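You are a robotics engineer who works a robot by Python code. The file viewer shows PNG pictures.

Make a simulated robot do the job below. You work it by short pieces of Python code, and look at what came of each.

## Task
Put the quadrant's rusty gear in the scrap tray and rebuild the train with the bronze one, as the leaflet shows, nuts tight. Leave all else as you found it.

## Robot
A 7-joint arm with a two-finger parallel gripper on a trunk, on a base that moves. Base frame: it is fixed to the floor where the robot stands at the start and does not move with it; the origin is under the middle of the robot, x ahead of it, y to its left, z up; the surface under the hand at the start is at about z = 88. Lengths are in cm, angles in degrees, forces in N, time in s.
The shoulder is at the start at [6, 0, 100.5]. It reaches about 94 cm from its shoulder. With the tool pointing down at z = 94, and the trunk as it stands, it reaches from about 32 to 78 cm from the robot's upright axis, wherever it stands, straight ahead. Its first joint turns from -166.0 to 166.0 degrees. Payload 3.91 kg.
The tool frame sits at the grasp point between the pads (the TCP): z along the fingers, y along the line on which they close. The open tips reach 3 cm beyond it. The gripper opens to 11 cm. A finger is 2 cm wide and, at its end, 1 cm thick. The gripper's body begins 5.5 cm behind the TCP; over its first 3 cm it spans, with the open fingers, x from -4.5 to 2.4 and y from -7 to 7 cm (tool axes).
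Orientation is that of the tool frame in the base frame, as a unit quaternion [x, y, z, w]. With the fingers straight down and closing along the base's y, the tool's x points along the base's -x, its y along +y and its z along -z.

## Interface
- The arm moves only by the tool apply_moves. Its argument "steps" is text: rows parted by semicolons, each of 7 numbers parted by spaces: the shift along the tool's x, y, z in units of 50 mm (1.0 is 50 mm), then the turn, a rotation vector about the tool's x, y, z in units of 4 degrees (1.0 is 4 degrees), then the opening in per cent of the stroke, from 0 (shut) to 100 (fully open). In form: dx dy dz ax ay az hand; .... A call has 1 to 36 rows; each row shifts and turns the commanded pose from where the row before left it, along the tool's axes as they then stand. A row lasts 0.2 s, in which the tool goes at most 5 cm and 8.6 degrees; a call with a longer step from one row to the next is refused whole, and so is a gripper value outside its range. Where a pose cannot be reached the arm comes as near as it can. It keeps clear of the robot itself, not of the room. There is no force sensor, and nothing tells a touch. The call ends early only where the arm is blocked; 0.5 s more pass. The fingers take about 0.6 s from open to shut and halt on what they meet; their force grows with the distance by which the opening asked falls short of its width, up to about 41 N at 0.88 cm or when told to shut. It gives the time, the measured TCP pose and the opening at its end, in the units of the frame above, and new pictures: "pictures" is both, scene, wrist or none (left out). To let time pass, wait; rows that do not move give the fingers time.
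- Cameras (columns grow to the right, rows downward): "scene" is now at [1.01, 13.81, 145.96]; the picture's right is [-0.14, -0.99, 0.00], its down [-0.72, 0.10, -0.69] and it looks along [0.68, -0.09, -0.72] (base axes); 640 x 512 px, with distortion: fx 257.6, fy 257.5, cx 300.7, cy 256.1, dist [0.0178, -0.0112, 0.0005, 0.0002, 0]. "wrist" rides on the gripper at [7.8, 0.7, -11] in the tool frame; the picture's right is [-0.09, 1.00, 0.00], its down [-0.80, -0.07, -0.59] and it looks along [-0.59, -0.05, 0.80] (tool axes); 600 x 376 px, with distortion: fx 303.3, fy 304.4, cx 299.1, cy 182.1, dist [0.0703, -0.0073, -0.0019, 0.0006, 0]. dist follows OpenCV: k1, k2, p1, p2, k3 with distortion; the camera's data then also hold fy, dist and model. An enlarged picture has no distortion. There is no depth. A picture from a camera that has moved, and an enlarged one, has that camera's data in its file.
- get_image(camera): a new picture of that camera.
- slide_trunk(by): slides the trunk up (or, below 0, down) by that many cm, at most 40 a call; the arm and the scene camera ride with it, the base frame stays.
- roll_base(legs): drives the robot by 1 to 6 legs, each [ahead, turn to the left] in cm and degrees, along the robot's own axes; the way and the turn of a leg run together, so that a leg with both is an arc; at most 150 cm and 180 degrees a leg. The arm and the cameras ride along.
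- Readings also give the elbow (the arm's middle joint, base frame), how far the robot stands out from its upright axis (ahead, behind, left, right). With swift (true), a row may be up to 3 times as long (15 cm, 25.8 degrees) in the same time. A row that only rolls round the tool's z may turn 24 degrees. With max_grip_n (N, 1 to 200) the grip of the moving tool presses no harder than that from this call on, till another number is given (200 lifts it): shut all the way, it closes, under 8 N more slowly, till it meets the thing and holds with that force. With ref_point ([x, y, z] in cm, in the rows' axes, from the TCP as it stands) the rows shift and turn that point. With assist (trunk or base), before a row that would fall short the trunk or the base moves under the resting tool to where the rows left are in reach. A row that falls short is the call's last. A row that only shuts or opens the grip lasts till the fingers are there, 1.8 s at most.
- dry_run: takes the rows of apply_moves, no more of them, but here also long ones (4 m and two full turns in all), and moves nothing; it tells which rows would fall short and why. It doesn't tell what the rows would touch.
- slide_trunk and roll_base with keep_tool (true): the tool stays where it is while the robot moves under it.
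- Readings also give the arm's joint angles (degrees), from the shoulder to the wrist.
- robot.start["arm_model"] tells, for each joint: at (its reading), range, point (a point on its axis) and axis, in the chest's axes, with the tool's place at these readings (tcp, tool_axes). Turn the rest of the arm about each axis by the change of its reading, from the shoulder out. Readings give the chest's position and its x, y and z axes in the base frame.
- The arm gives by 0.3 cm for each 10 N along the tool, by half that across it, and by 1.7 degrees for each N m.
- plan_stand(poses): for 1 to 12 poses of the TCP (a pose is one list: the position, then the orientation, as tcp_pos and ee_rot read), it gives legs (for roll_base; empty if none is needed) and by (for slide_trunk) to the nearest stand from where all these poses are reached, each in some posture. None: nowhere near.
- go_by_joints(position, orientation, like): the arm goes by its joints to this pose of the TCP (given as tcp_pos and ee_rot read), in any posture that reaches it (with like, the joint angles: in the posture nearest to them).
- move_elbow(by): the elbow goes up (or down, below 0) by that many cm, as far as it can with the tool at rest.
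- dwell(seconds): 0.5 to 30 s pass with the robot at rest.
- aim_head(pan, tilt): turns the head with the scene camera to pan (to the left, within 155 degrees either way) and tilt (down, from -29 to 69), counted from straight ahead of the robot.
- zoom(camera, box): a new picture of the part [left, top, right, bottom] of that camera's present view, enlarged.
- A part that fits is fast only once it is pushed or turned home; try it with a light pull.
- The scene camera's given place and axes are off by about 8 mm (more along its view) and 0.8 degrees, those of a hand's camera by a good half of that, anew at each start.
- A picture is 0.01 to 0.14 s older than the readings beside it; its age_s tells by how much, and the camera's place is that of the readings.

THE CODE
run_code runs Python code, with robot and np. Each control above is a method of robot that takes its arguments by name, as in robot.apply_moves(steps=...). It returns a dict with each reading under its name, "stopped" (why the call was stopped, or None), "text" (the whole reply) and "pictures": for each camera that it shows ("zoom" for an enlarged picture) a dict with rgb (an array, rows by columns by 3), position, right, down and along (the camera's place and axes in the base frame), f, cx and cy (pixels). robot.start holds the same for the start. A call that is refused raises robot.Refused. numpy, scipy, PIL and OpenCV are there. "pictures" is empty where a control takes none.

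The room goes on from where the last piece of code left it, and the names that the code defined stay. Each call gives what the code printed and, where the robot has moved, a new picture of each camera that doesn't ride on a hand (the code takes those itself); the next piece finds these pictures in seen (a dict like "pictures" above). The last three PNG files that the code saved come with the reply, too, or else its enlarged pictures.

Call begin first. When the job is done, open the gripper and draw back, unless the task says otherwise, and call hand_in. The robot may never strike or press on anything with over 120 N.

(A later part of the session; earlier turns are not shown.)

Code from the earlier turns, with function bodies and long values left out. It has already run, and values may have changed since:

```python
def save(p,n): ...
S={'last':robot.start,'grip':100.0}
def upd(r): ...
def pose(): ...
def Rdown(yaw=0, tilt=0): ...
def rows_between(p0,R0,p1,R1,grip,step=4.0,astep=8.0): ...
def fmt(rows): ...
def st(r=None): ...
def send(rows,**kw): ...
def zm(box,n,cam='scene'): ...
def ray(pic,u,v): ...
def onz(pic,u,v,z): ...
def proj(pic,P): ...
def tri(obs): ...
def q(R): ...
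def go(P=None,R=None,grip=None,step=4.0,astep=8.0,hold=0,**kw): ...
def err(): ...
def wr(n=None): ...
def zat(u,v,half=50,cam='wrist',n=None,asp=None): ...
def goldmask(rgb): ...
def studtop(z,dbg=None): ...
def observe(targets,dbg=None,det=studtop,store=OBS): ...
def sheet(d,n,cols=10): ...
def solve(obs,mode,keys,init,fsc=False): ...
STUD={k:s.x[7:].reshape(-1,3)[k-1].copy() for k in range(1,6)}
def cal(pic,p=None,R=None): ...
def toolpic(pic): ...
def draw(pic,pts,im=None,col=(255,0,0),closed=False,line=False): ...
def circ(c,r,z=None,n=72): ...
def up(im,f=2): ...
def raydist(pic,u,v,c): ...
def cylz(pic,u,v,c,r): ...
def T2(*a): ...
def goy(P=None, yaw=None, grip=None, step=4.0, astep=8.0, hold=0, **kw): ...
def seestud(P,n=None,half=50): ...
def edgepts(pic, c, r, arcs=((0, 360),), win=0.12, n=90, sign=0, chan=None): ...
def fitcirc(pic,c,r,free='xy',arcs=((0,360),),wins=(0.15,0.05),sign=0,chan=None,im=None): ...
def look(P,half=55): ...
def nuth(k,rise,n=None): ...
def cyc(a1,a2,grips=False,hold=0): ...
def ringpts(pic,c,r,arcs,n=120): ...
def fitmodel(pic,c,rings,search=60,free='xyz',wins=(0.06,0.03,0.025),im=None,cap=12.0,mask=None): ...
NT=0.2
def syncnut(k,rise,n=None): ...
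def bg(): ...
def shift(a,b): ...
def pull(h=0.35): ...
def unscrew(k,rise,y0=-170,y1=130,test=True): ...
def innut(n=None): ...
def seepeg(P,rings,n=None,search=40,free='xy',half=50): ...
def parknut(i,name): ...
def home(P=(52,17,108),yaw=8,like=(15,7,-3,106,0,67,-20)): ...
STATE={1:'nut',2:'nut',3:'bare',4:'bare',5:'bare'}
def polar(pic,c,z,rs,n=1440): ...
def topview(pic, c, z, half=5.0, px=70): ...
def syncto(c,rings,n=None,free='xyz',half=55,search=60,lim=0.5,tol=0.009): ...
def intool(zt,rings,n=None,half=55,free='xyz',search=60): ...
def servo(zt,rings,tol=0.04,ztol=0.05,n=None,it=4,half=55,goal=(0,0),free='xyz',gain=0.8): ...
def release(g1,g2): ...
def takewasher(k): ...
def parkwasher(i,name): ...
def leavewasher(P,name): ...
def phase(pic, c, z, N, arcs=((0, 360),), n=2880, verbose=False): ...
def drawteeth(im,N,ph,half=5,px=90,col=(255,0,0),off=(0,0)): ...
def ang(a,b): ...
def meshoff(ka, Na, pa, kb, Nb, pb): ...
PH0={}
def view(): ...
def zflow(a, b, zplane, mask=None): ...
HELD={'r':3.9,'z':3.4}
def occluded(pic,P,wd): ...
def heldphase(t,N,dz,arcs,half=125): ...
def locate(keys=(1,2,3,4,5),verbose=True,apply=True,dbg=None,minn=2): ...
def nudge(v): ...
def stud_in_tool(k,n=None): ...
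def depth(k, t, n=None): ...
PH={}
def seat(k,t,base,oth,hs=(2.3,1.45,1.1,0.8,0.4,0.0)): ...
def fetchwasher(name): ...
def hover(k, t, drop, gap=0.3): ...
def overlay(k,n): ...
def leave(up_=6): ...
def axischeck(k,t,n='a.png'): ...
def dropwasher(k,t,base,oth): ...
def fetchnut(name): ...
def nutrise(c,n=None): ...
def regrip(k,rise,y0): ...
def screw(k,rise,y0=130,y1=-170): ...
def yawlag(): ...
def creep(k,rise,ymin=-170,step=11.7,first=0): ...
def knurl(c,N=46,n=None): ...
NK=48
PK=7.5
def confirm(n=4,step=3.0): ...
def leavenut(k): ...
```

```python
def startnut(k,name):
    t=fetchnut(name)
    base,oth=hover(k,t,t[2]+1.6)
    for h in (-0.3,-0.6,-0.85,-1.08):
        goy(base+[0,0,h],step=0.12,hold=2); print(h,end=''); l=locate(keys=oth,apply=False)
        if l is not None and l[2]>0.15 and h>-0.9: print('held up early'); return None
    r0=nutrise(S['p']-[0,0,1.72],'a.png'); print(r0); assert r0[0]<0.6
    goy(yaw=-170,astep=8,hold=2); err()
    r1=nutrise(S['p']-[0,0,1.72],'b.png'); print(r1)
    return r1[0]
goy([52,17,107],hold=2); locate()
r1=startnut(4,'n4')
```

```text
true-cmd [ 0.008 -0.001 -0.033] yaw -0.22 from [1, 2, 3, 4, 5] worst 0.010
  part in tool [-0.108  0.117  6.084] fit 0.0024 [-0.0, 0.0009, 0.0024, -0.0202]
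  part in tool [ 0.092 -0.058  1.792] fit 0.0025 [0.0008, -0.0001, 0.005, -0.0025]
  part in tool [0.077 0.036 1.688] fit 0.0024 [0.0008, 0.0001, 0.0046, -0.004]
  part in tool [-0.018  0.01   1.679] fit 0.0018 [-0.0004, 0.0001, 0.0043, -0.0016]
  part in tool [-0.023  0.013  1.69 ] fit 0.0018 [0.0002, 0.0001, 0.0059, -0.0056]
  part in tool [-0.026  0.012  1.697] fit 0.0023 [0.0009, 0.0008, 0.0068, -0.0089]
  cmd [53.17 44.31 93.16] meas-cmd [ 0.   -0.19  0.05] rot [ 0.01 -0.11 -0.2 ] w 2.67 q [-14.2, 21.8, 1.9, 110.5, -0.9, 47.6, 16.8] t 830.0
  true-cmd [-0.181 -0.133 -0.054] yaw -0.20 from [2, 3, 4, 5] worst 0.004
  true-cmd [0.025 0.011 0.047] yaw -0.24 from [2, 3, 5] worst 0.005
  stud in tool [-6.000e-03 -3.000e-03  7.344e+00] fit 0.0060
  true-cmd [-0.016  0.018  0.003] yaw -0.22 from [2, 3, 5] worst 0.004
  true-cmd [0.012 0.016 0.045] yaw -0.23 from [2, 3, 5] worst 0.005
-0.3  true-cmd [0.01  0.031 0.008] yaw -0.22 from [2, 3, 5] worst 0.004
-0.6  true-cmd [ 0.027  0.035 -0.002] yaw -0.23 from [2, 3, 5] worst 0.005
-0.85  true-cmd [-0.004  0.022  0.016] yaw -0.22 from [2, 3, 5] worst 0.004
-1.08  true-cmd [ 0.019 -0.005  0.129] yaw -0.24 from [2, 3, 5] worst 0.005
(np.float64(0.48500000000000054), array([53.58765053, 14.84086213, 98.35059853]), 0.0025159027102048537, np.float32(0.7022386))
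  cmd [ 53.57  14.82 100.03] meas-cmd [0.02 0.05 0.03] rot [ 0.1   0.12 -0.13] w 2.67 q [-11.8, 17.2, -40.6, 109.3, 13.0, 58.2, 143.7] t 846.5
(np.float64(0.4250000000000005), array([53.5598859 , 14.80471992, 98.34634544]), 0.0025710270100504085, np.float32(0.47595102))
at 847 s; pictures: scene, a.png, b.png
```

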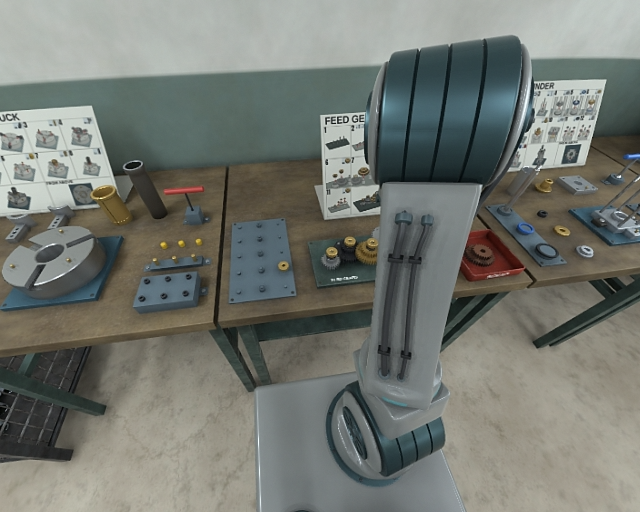

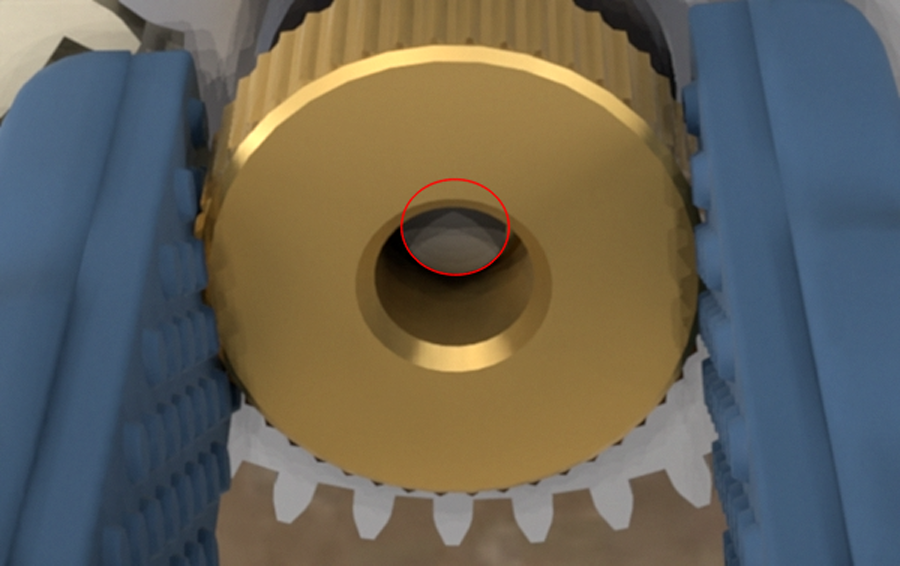

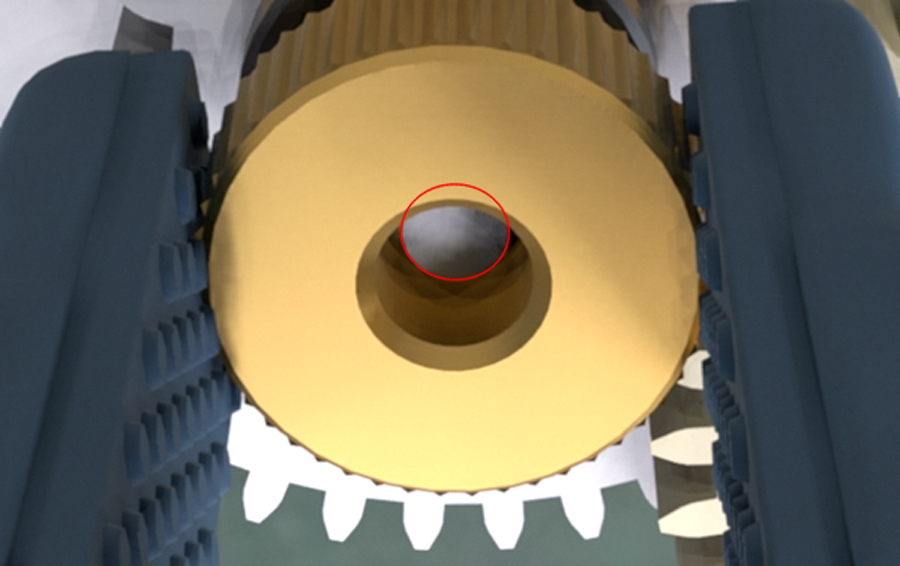

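```python
rise=0.44
for i in range(4): rise,sn=screw(4,rise)
regrip(4,rise,70); print()
rise,tight=creep(4,rise,step=9.5); print(tight,nutrise(S['p']-[0,0,1.7],'a.png')[0]); err()
```

```text
sync [-0.001  0.052  0.019] fit 0.0025  expected 0.336 seen 0.310 w 2.69 [-10.1, 16.8, -38.3, 109.5, 12.1, 57.7, 144.5]
  sync [0.095 0.035 0.123] fit 0.0025  expected 0.232 seen 0.205 w 2.67 [-11.7, 17.1, -40.2, 109.7, 12.8, 57.6, 144.1]
  sync [-0.021 -0.073  0.104] fit 0.0033  expected 0.127 seen 0.095 w 2.63 [-9.9, 16.8, -38.1, 109.8, 12.0, 57.4, 144.7]
  sync [-0.007  0.007  0.114] fit 0.0026  expected 0.023 seen -0.010 w 2.68 [-11.3, 17.2, -39.9, 109.8, 13.0, 57.5, 143.8]
  sync [-0.056  0.017  0.116] fit 0.0025
   yaw 60 rise 0.020 knurl step +0.01 (156) lag -0.09 w 2.65 
   yaw 51 rise 0.017 knurl step +0.00 (157) lag -0.07 w 2.65 
   yaw 42 rise 0.013 knurl step +0.07 (157) lag -0.28 w 2.65 
   yaw 32 rise 0.010 knurl step +0.04 (161) lag -0.06 w 2.65 
   yaw 22 rise 0.007 knurl step +0.03 (162) lag -0.01 w 2.65 
   yaw 13 rise 0.004 knurl step +0.01 (157) lag +0.21 w 2.65 
   yaw 4 rise 0.000 knurl step +0.02 (153) lag +0.40 w 2.65 
   yaw -6 rise 0.000 knurl step -0.02 (151) lag +0.16 w 2.65 
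   yaw -16 rise 0.000 knurl step +0.03 (153) lag +0.33 w 2.65 
   yaw -25 rise 0.000 knurl step +0.02 (160) lag +0.29 w 2.65 
   yaw -34 rise 0.000 knurl step +0.09 (160) lag +0.42 w 2.65 
   yaw -44 rise 0.000 knurl step +0.01 (165) lag +0.57 w 2.65 
   yaw -54 rise 0.000 knurl step +0.21 (166) lag +0.63 w 2.67 
   yaw -63 rise 0.000 knurl step +0.00 (165) lag +0.33 w 2.72 
   yaw -72 rise 0.000 knurl step -1.98 (160) lag +0.64 w 2.73 
True -0.024999999999999883
  cmd [53.6  14.84 99.71] meas-cmd [ 0.05 -0.01 -0.09] rot [0.07 0.09 0.64] w 2.73 q [3.3, 15.0, -22.2, 109.6, 6.7, 56.8, 51.3] t 913.5
at 913 s; pictures: scene, a.png
```

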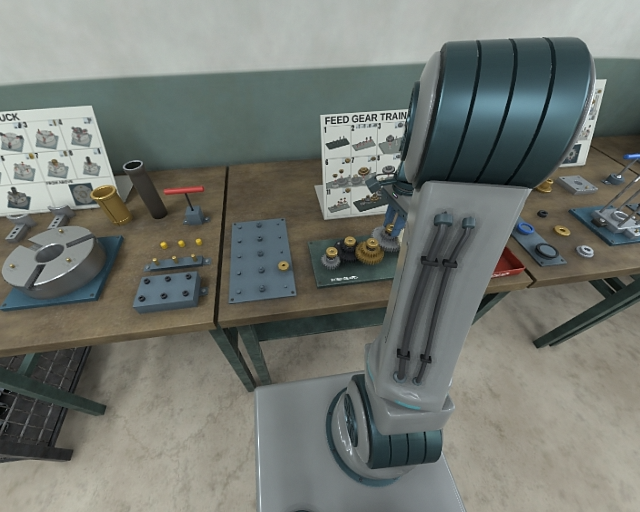

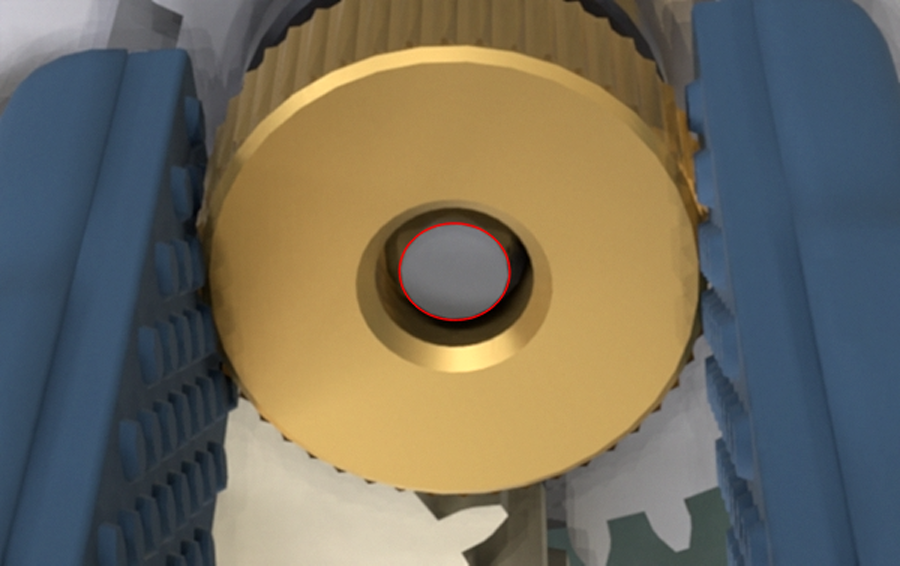

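```python
o=confirm(10); leavenut(4)
goy(STUD[4]+[0,0,9],hold=2); print(nutrise(STUD[4]+[0,0,NT],'a.png'))
goy([52,20,112]); home(P=(52,20,112),like=(25,5,10,101,0,75,-15)); goy([52,17,107],hold=2); locate()
```

```text
hand turned 3.0, slip 2.41, lag +0.29
   hand turned 3.0, slip 1.94, lag +0.52
   hand turned 3.0, slip 2.42, lag +0.42
   hand turned 3.0, slip 2.44, lag +0.25
   hand turned 3.0, slip 2.31, lag +0.25
   hand turned 3.0, slip 2.21, lag +0.34
   hand turned 3.0, slip 1.93, lag +0.42
   hand turned 3.0, slip 2.78, lag -0.07
   hand turned 3.0, slip 1.93, lag +0.26
   hand turned 3.0, slip 2.42, lag +0.32
  open: -0.0449999999999999
(np.float64(-0.049999999999999906), array([53.59920432, 14.77727627, 97.98075807]), 0.0018971707681514904, np.float32(0.6527123))
  cmd [ 52.  20. 112.] meas-cmd [-0.07 -0.05  0.01] rot [-0.12  0.11 -0.32] w 3.96 q [24.1, 4.4, 8.8, 100.9, -0.7, 74.8, -14.9] t 931.5
  true-cmd [-0.096  0.073  0.062] yaw -0.22 from [1, 2, 3, 4, 5] worst 0.008
at 932 s; pictures: scene, a.png
```

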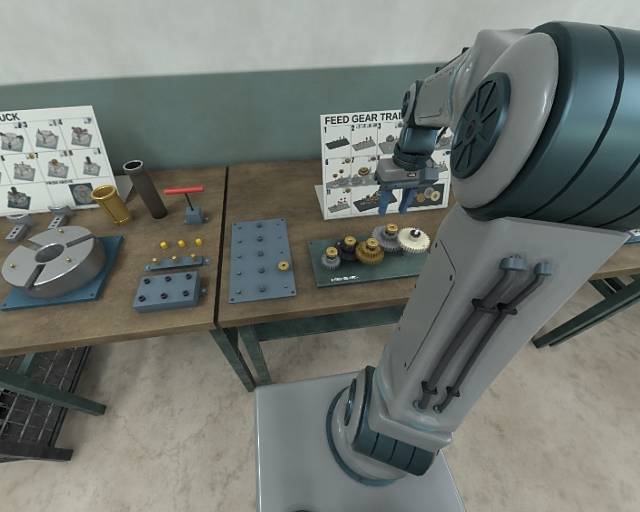

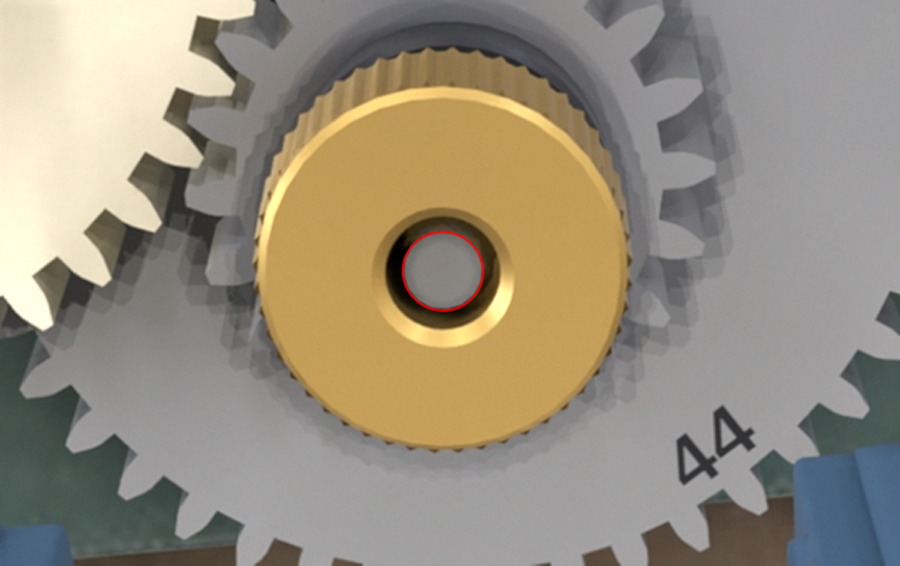

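```python
r1=startnut(5,'n5')
```

```text
part in tool [0.074 0.039 5.929] fit 0.0018 [-0.0009, 0.0009, 0.0014, -0.0024]
  part in tool [1.000e-03 6.900e-02 1.859e+00] fit 0.0018 [-0.0005, -0.0001, 0.0042, -0.0018]
  part in tool [0.024 0.016 1.693] fit 0.0024 [-0.0008, 0.0, 0.0042, -0.0015]
  part in tool [0.025 0.014 1.686] fit 0.0022 [-0.0006, -0.0007, 0.0049, -0.0009]
  part in tool [0.02  0.013 1.695] fit 0.0024 [0.0001, 0.0001, 0.0056, -0.0073]
  cmd [47.06 43.49 93.31] meas-cmd [ 0.09  0.02 -0.12] rot [-0.12  0.11 -0.32] w 2.65 q [0.6, 15.8, 21.3, 121.2, -8.2, 44.3, 26.1] t 941.5
  true-cmd [ 0.12   0.096 -0.378] yaw -0.16 from [2, 3, 4, 5] worst 0.005
  true-cmd [ 0.044  0.064 -0.011] yaw -0.15 from [2, 3, 4] worst 0.003
  stud in tool [ 0.12  -0.023  7.284] fit 0.0133
  true-cmd [-0.106 -0.102  0.079] yaw -0.16 from [2, 3, 4] worst 0.005
  true-cmd [ 0.04   0.003 -0.038] yaw -0.14 from [2, 3, 4] worst 0.003
-0.3  true-cmd [ 0.058  0.008 -0.006] yaw -0.14 from [2, 3, 4] worst 0.003
-0.6  true-cmd [0.088 0.007 0.01 ] yaw -0.15 from [2, 3, 4] worst 0.003
-0.85  true-cmd [0.096 0.027 0.061] yaw -0.19 from [2, 3] worst 0.004
-1.08  true-cmd [0.028 0.015 0.126] yaw -0.16 from [2, 3, 4] worst 0.003
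(np.float64(0.49500000000000055), array([51.51992157,  9.20084831, 99.73612133]), 0.0024328347997656374, np.float32(0.59599143))
  cmd [ 51.54   9.19 101.43] meas-cmd [-0.06 -0.05  0.04] rot [ 0.1   0.12 -0.36] w 2.65 q [10.3, 13.5, -23.0, 108.4, 6.0, 59.4, 142.4] t 958.2
(np.float64(0.4250000000000005), array([51.55439317,  9.17684775, 99.71936287]), 0.00247515211329008, np.float32(0.49899483))
at 958 s; pictures: scene, a.png, b.png
```

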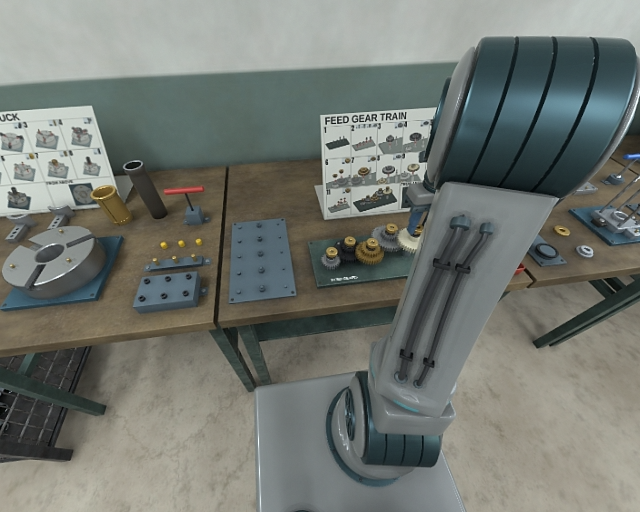

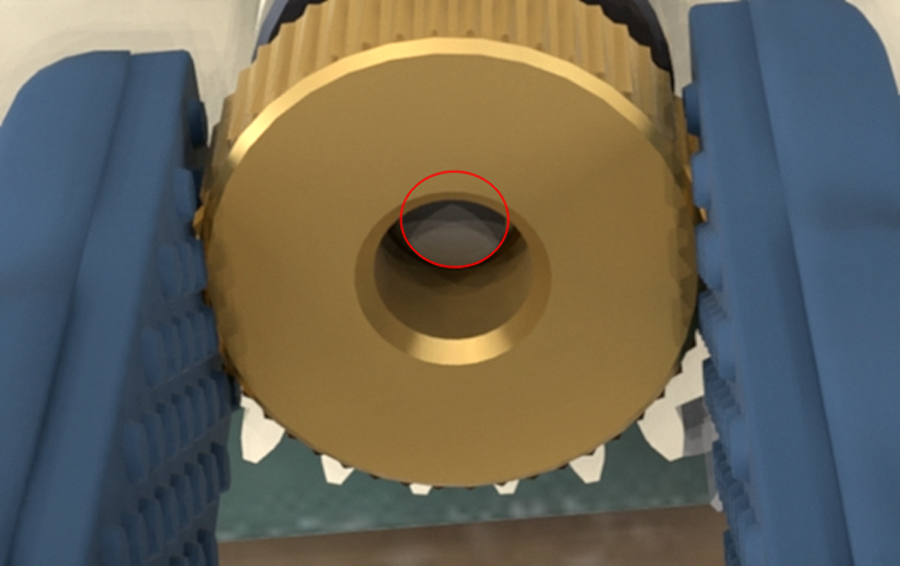

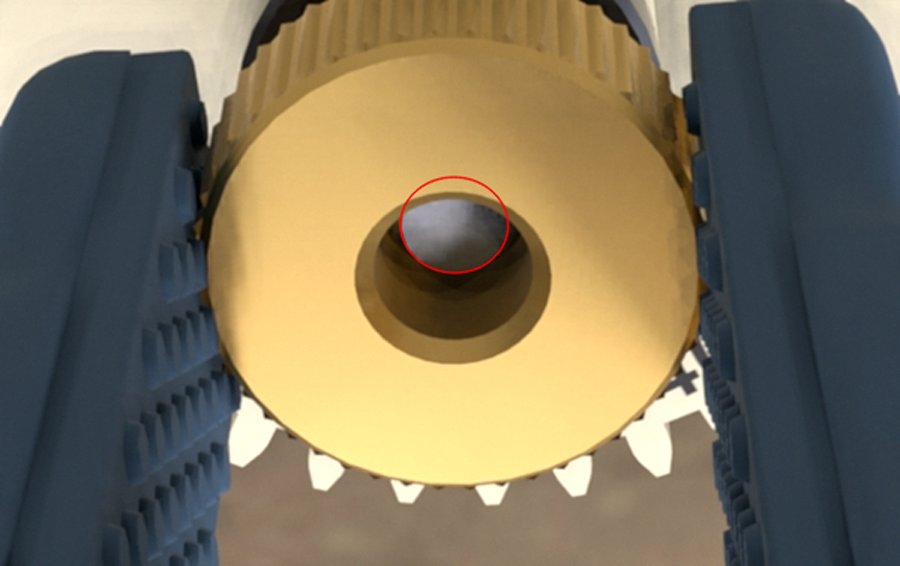

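```python
rise=0.44
for i in range(4): rise,sn=screw(5,rise)
regrip(5,rise,70); print()
rise,tight=creep(5,rise,step=9.5); print(tight,nutrise(S['p']-[0,0,1.7],'a.png')[0]); err()
if tight: o=confirm(12)
```

```text
sync [ 0.081 -0.03   0.073] fit 0.0026  expected 0.336 seen 0.315 w 2.65 [12.2, 13.2, -20.8, 108.5, 5.3, 59.3, 142.9]
  sync [-0.05   0.007  0.124] fit 0.0025  expected 0.232 seen 0.205 w 2.7 [9.9, 13.4, -23.4, 108.6, 5.9, 59.1, 142.2]
  sync [ 0.049 -0.035  0.139] fit 0.0024  expected 0.127 seen 0.095 w 2.66 [11.5, 13.5, -21.6, 108.8, 5.7, 58.9, 142.6]
  sync [-0.001  0.069  0.097] fit 0.0026  expected 0.023 seen -0.010 w 2.67 [10.1, 13.6, -23.1, 109.1, 6.2, 58.5, 142.0]
  sync [-0.064 -0.035  0.087] fit 0.0025
   yaw 60 rise 0.020 knurl step +0.02 (161) lag +0.01 w 2.68 
   yaw 51 rise 0.017 knurl step -0.00 (164) lag +0.18 w 2.68 
   yaw 42 rise 0.013 knurl step +0.01 (165) lag +0.08 w 2.68 
   yaw 32 rise 0.010 knurl step +0.00 (165) lag -0.20 w 2.68 
   yaw 22 rise 0.007 knurl step +0.01 (164) lag +0.34 w 2.68 
   yaw 13 rise 0.004 knurl step +0.03 (166) lag +0.21 w 2.68 
   yaw 4 rise 0.000 knurl step +0.01 (163) lag +0.63 w 2.68 
   yaw -6 rise 0.000 knurl step +0.02 (166) lag +0.27 w 2.68 
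   yaw -16 rise 0.000 knurl step +0.15 (164) lag +0.68 w 2.68 
   yaw -25 rise 0.000 knurl step +0.04 (169) lag +0.40 w 2.68 
   yaw -34 rise 0.000 knurl step +0.17 (168) lag +0.53 w 2.68 
   yaw -44 rise 0.000 knurl step -0.69 (151) lag +0.46 w 2.68 
   yaw -54 rise 0.000 knurl step +2.74 (152) lag +0.88 w 2.68 
True -0.01999999999999988
  cmd [ 51.52   9.2  101.12] meas-cmd [ 0.12 -0.19 -0.02] rot [-0.1   0.05  0.88] w 2.68 q [24.2, 12.9, -6.9, 108.7, 1.8, 58.5, 28.8] t 1021.0
   hand turned 3.0, slip 0.80, lag +0.19
   hand turned 3.0, slip 0.35, lag +0.42
   hand turned 3.0, slip 0.43, lag +0.65
   hand turned 3.0, slip 0.67, lag +0.15
   hand turned 3.0, slip 0.09, lag +0.67
   hand turned 3.0, slip 0.89, lag +0.14
   hand turned 3.0, slip 0.21, lag +0.60
   hand turned 3.0, slip 1.62, lag +0.25
   hand turned 3.0, slip 1.70, lag +0.64
   hand turned 3.0, slip 1.96, lag +0.72
   hand turned 3.0, slip 2.25, lag +0.47
   hand turned 3.0, slip 1.92, lag +0.63
at 1029 s; pictures: scene, a.png
```

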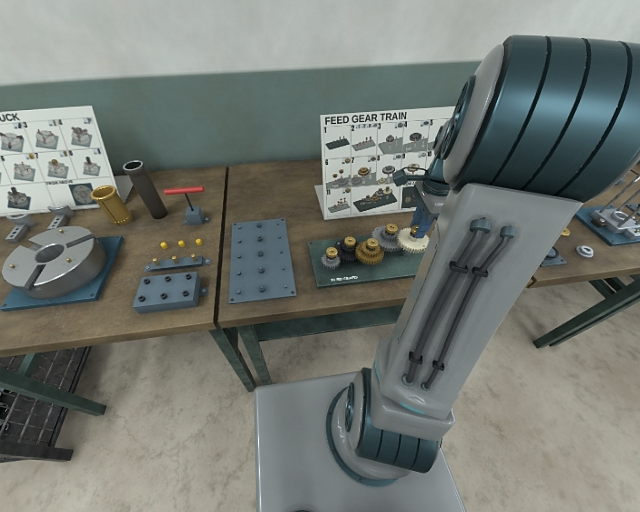

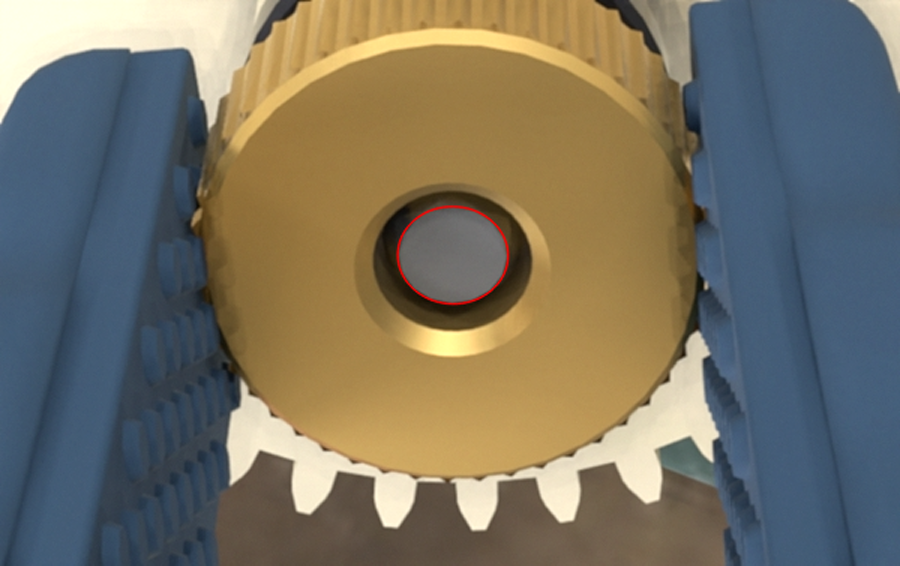

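```python
o=confirm(6); leavenut(5)
for k in (5,4,3,2,1):
    goy(STUD[k]+[0,0,7],hold=2); r=nutrise(STUD[k]+[0,0,NT]); print(k,'rise %.3f'%r[0],'top',r[1].round(2))
    if k>1: goy(S['p']+[0,0,2])
goy(S['p']+[0,0,6]); goy([51.5,19,108],grip=100,hold=2); locate()
G={k:look(STUD[k]-[0,0,3],h) for k,h in ((2,90),(3,110),(4,110),(5,130))}
for nme,k,N,dz,arcs in (('2p',2,20,2.0,((150,320),)),('3w',3,36,3.4,((80,160),)),('3p',3,24,2.0,((90,270),)),('4w',4,44,3.4,((-50,190),)),('4p',4,20,2.0,((60,200),)),('5w',5,40,3.4,((0,360),))):
    ph,m=phase(G[k],STUD[k],STUD[k][2]-dz,N,arcs); PH[nme]=ph; print(nme,round(ph,2),round(m,3),round(PH0[nme],2))
print(meshoff(2,20,PH['2p'],3,36,PH['3w']),meshoff(3,24,PH['3p'],4,44,PH['4w']),meshoff(4,20,PH['4p'],5,40,PH['5w']))
goy([49,19,110],hold=2)
z=zat(300,95,half=190); up(z['rgb'][::-1,::-1].copy(),1.8).save('a.png')
```

```text
hand turned 3.0, slip 1.85, lag +0.72
   hand turned 3.0, slip 2.17, lag +0.56
   hand turned 3.0, slip 2.25, lag +0.31
   hand turned 3.0, slip 1.91, lag +0.54
   hand turned 3.0, slip 2.18, lag +0.69
   hand turned 3.0, slip 2.35, lag +0.41
  open: -0.0399999999999999
5 rise -0.030 top [51.55  9.14 99.32]
4 rise -0.040 top [53.69 14.75 98.  ]
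3 rise -0.025 top [49.67 20.37 96.68]
2 rise -0.020 top [51.56 25.64 95.15]
1 rise -0.020 top [47.77 30.73 95.12]
  true-cmd [-0.023  0.097  0.114] yaw -0.25 from [1, 2, 3, 4, 5] worst 0.014
2p 12.13 0.105 11.99
3w 7.17 0.28 6.81
3p 1.91 0.288 1.8
4w 0.87 0.29 0.92
4p 7.44 0.023 5.71
5w 7.56 0.237 7.08
0.05405025280600739 -0.011664315898325839 0.1260969921940065
at 1050 s; pictures: scene, a.png
```

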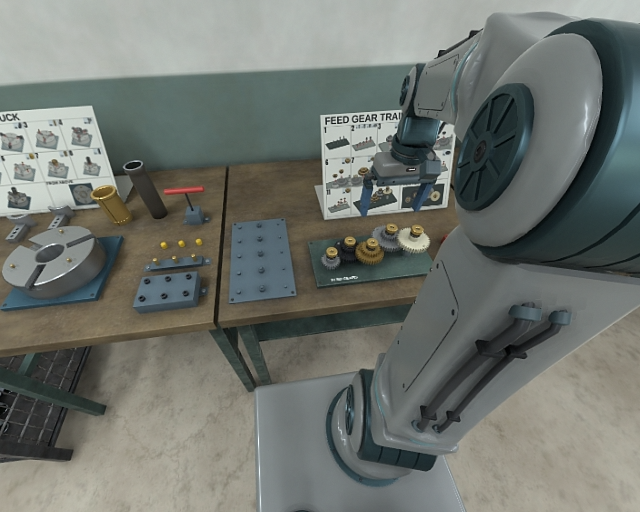

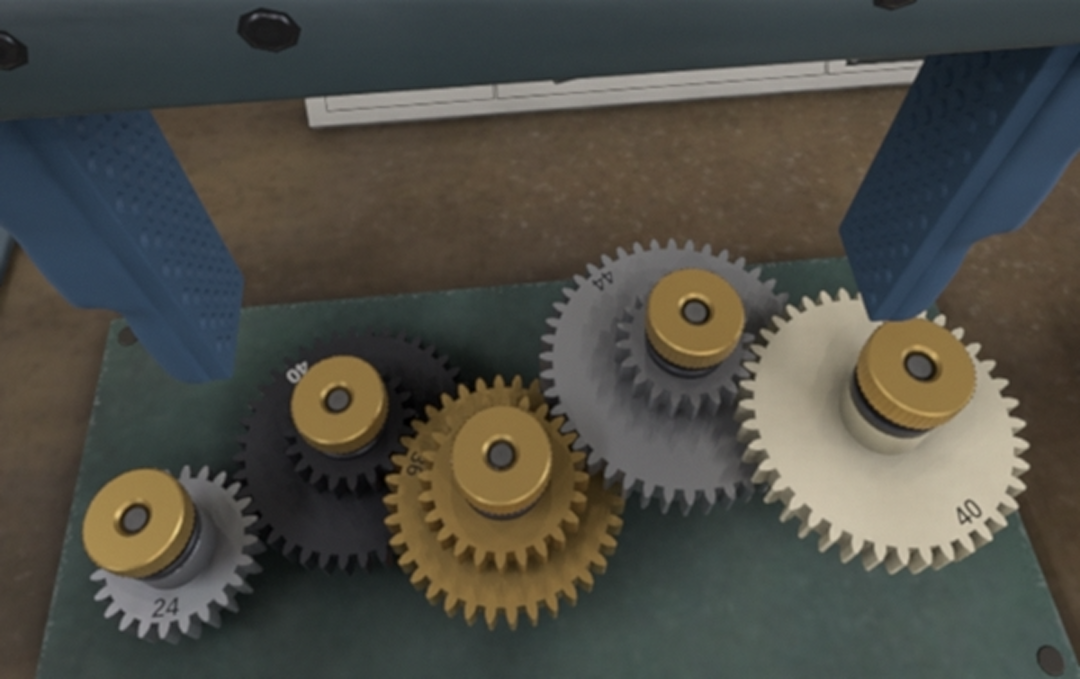

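```python
goy([54,12,108],hold=2); m=(STUD[4]*2+STUD[5])/3; m[2]=STUD[5][2]-3.4
z=look(m,50); up(z['rgb'],1.5).save('a.png')
goy([50,17,116]); goy([42,48,121],hold=2); goy([38,-5,122],hold=1) if False else None
goy([45,20,122]); goy([44,-14,122],hold=2); err()
sc9=robot.get_image(camera='scene')['pictures']['scene']
z=robot.zoom(camera='scene',box=[305,205,445,295])['pictures']['zoom']; save(z,'b.png')
wr('c.png');
```

```text
cmd [ 44. -14. 122.] meas-cmd [ 0.1  -0.26 -0.1 ] rot [0.23 0.02 0.02] w 10.99 q [44.9, 22.8, -21.7, 61.0, 8.4, 97.7, -63.9] t 1059.1
at 1059 s; pictures: scene, a.png, b.png, c.png
```

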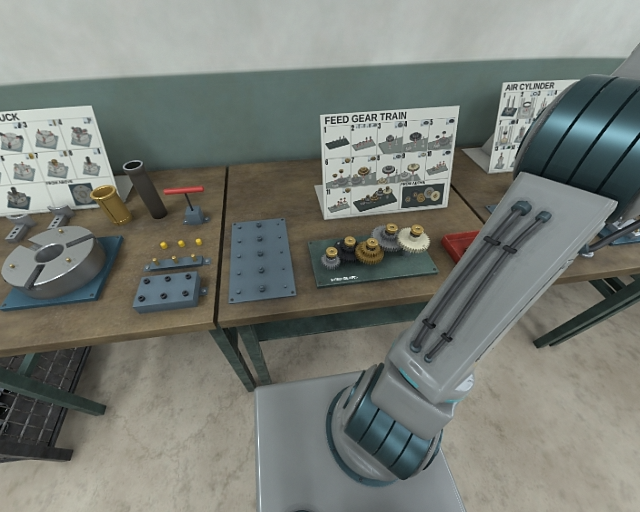

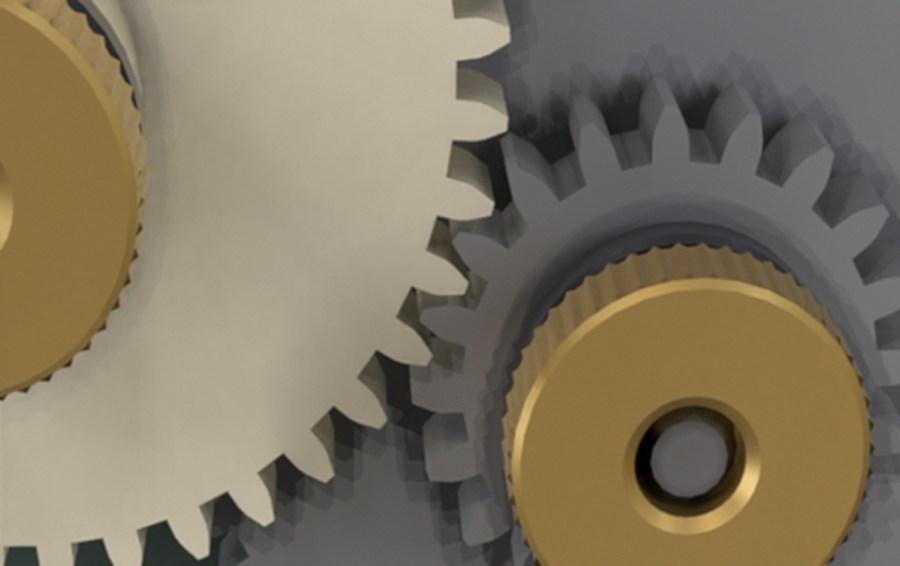

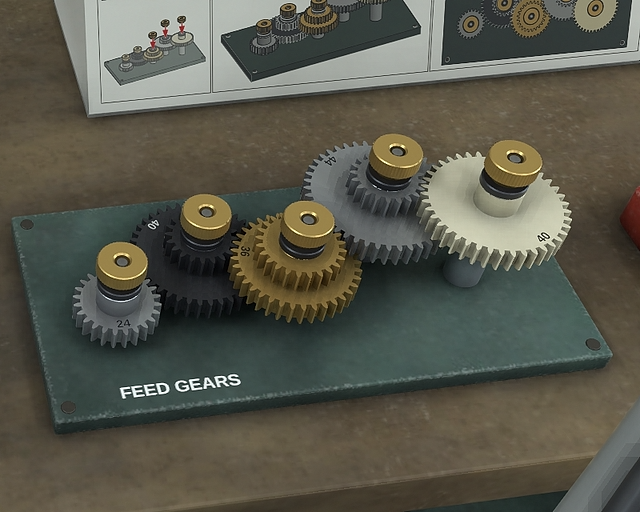

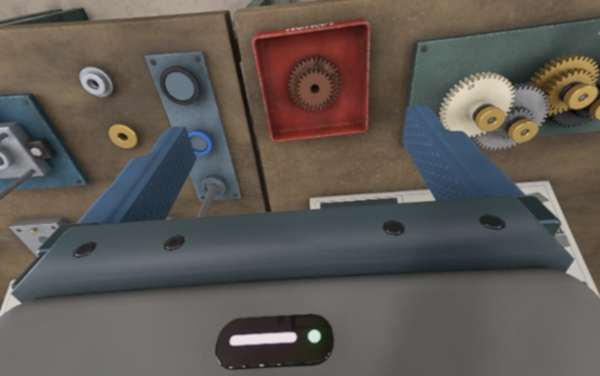

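Request:
hand_in()

```text
Handed in.
```

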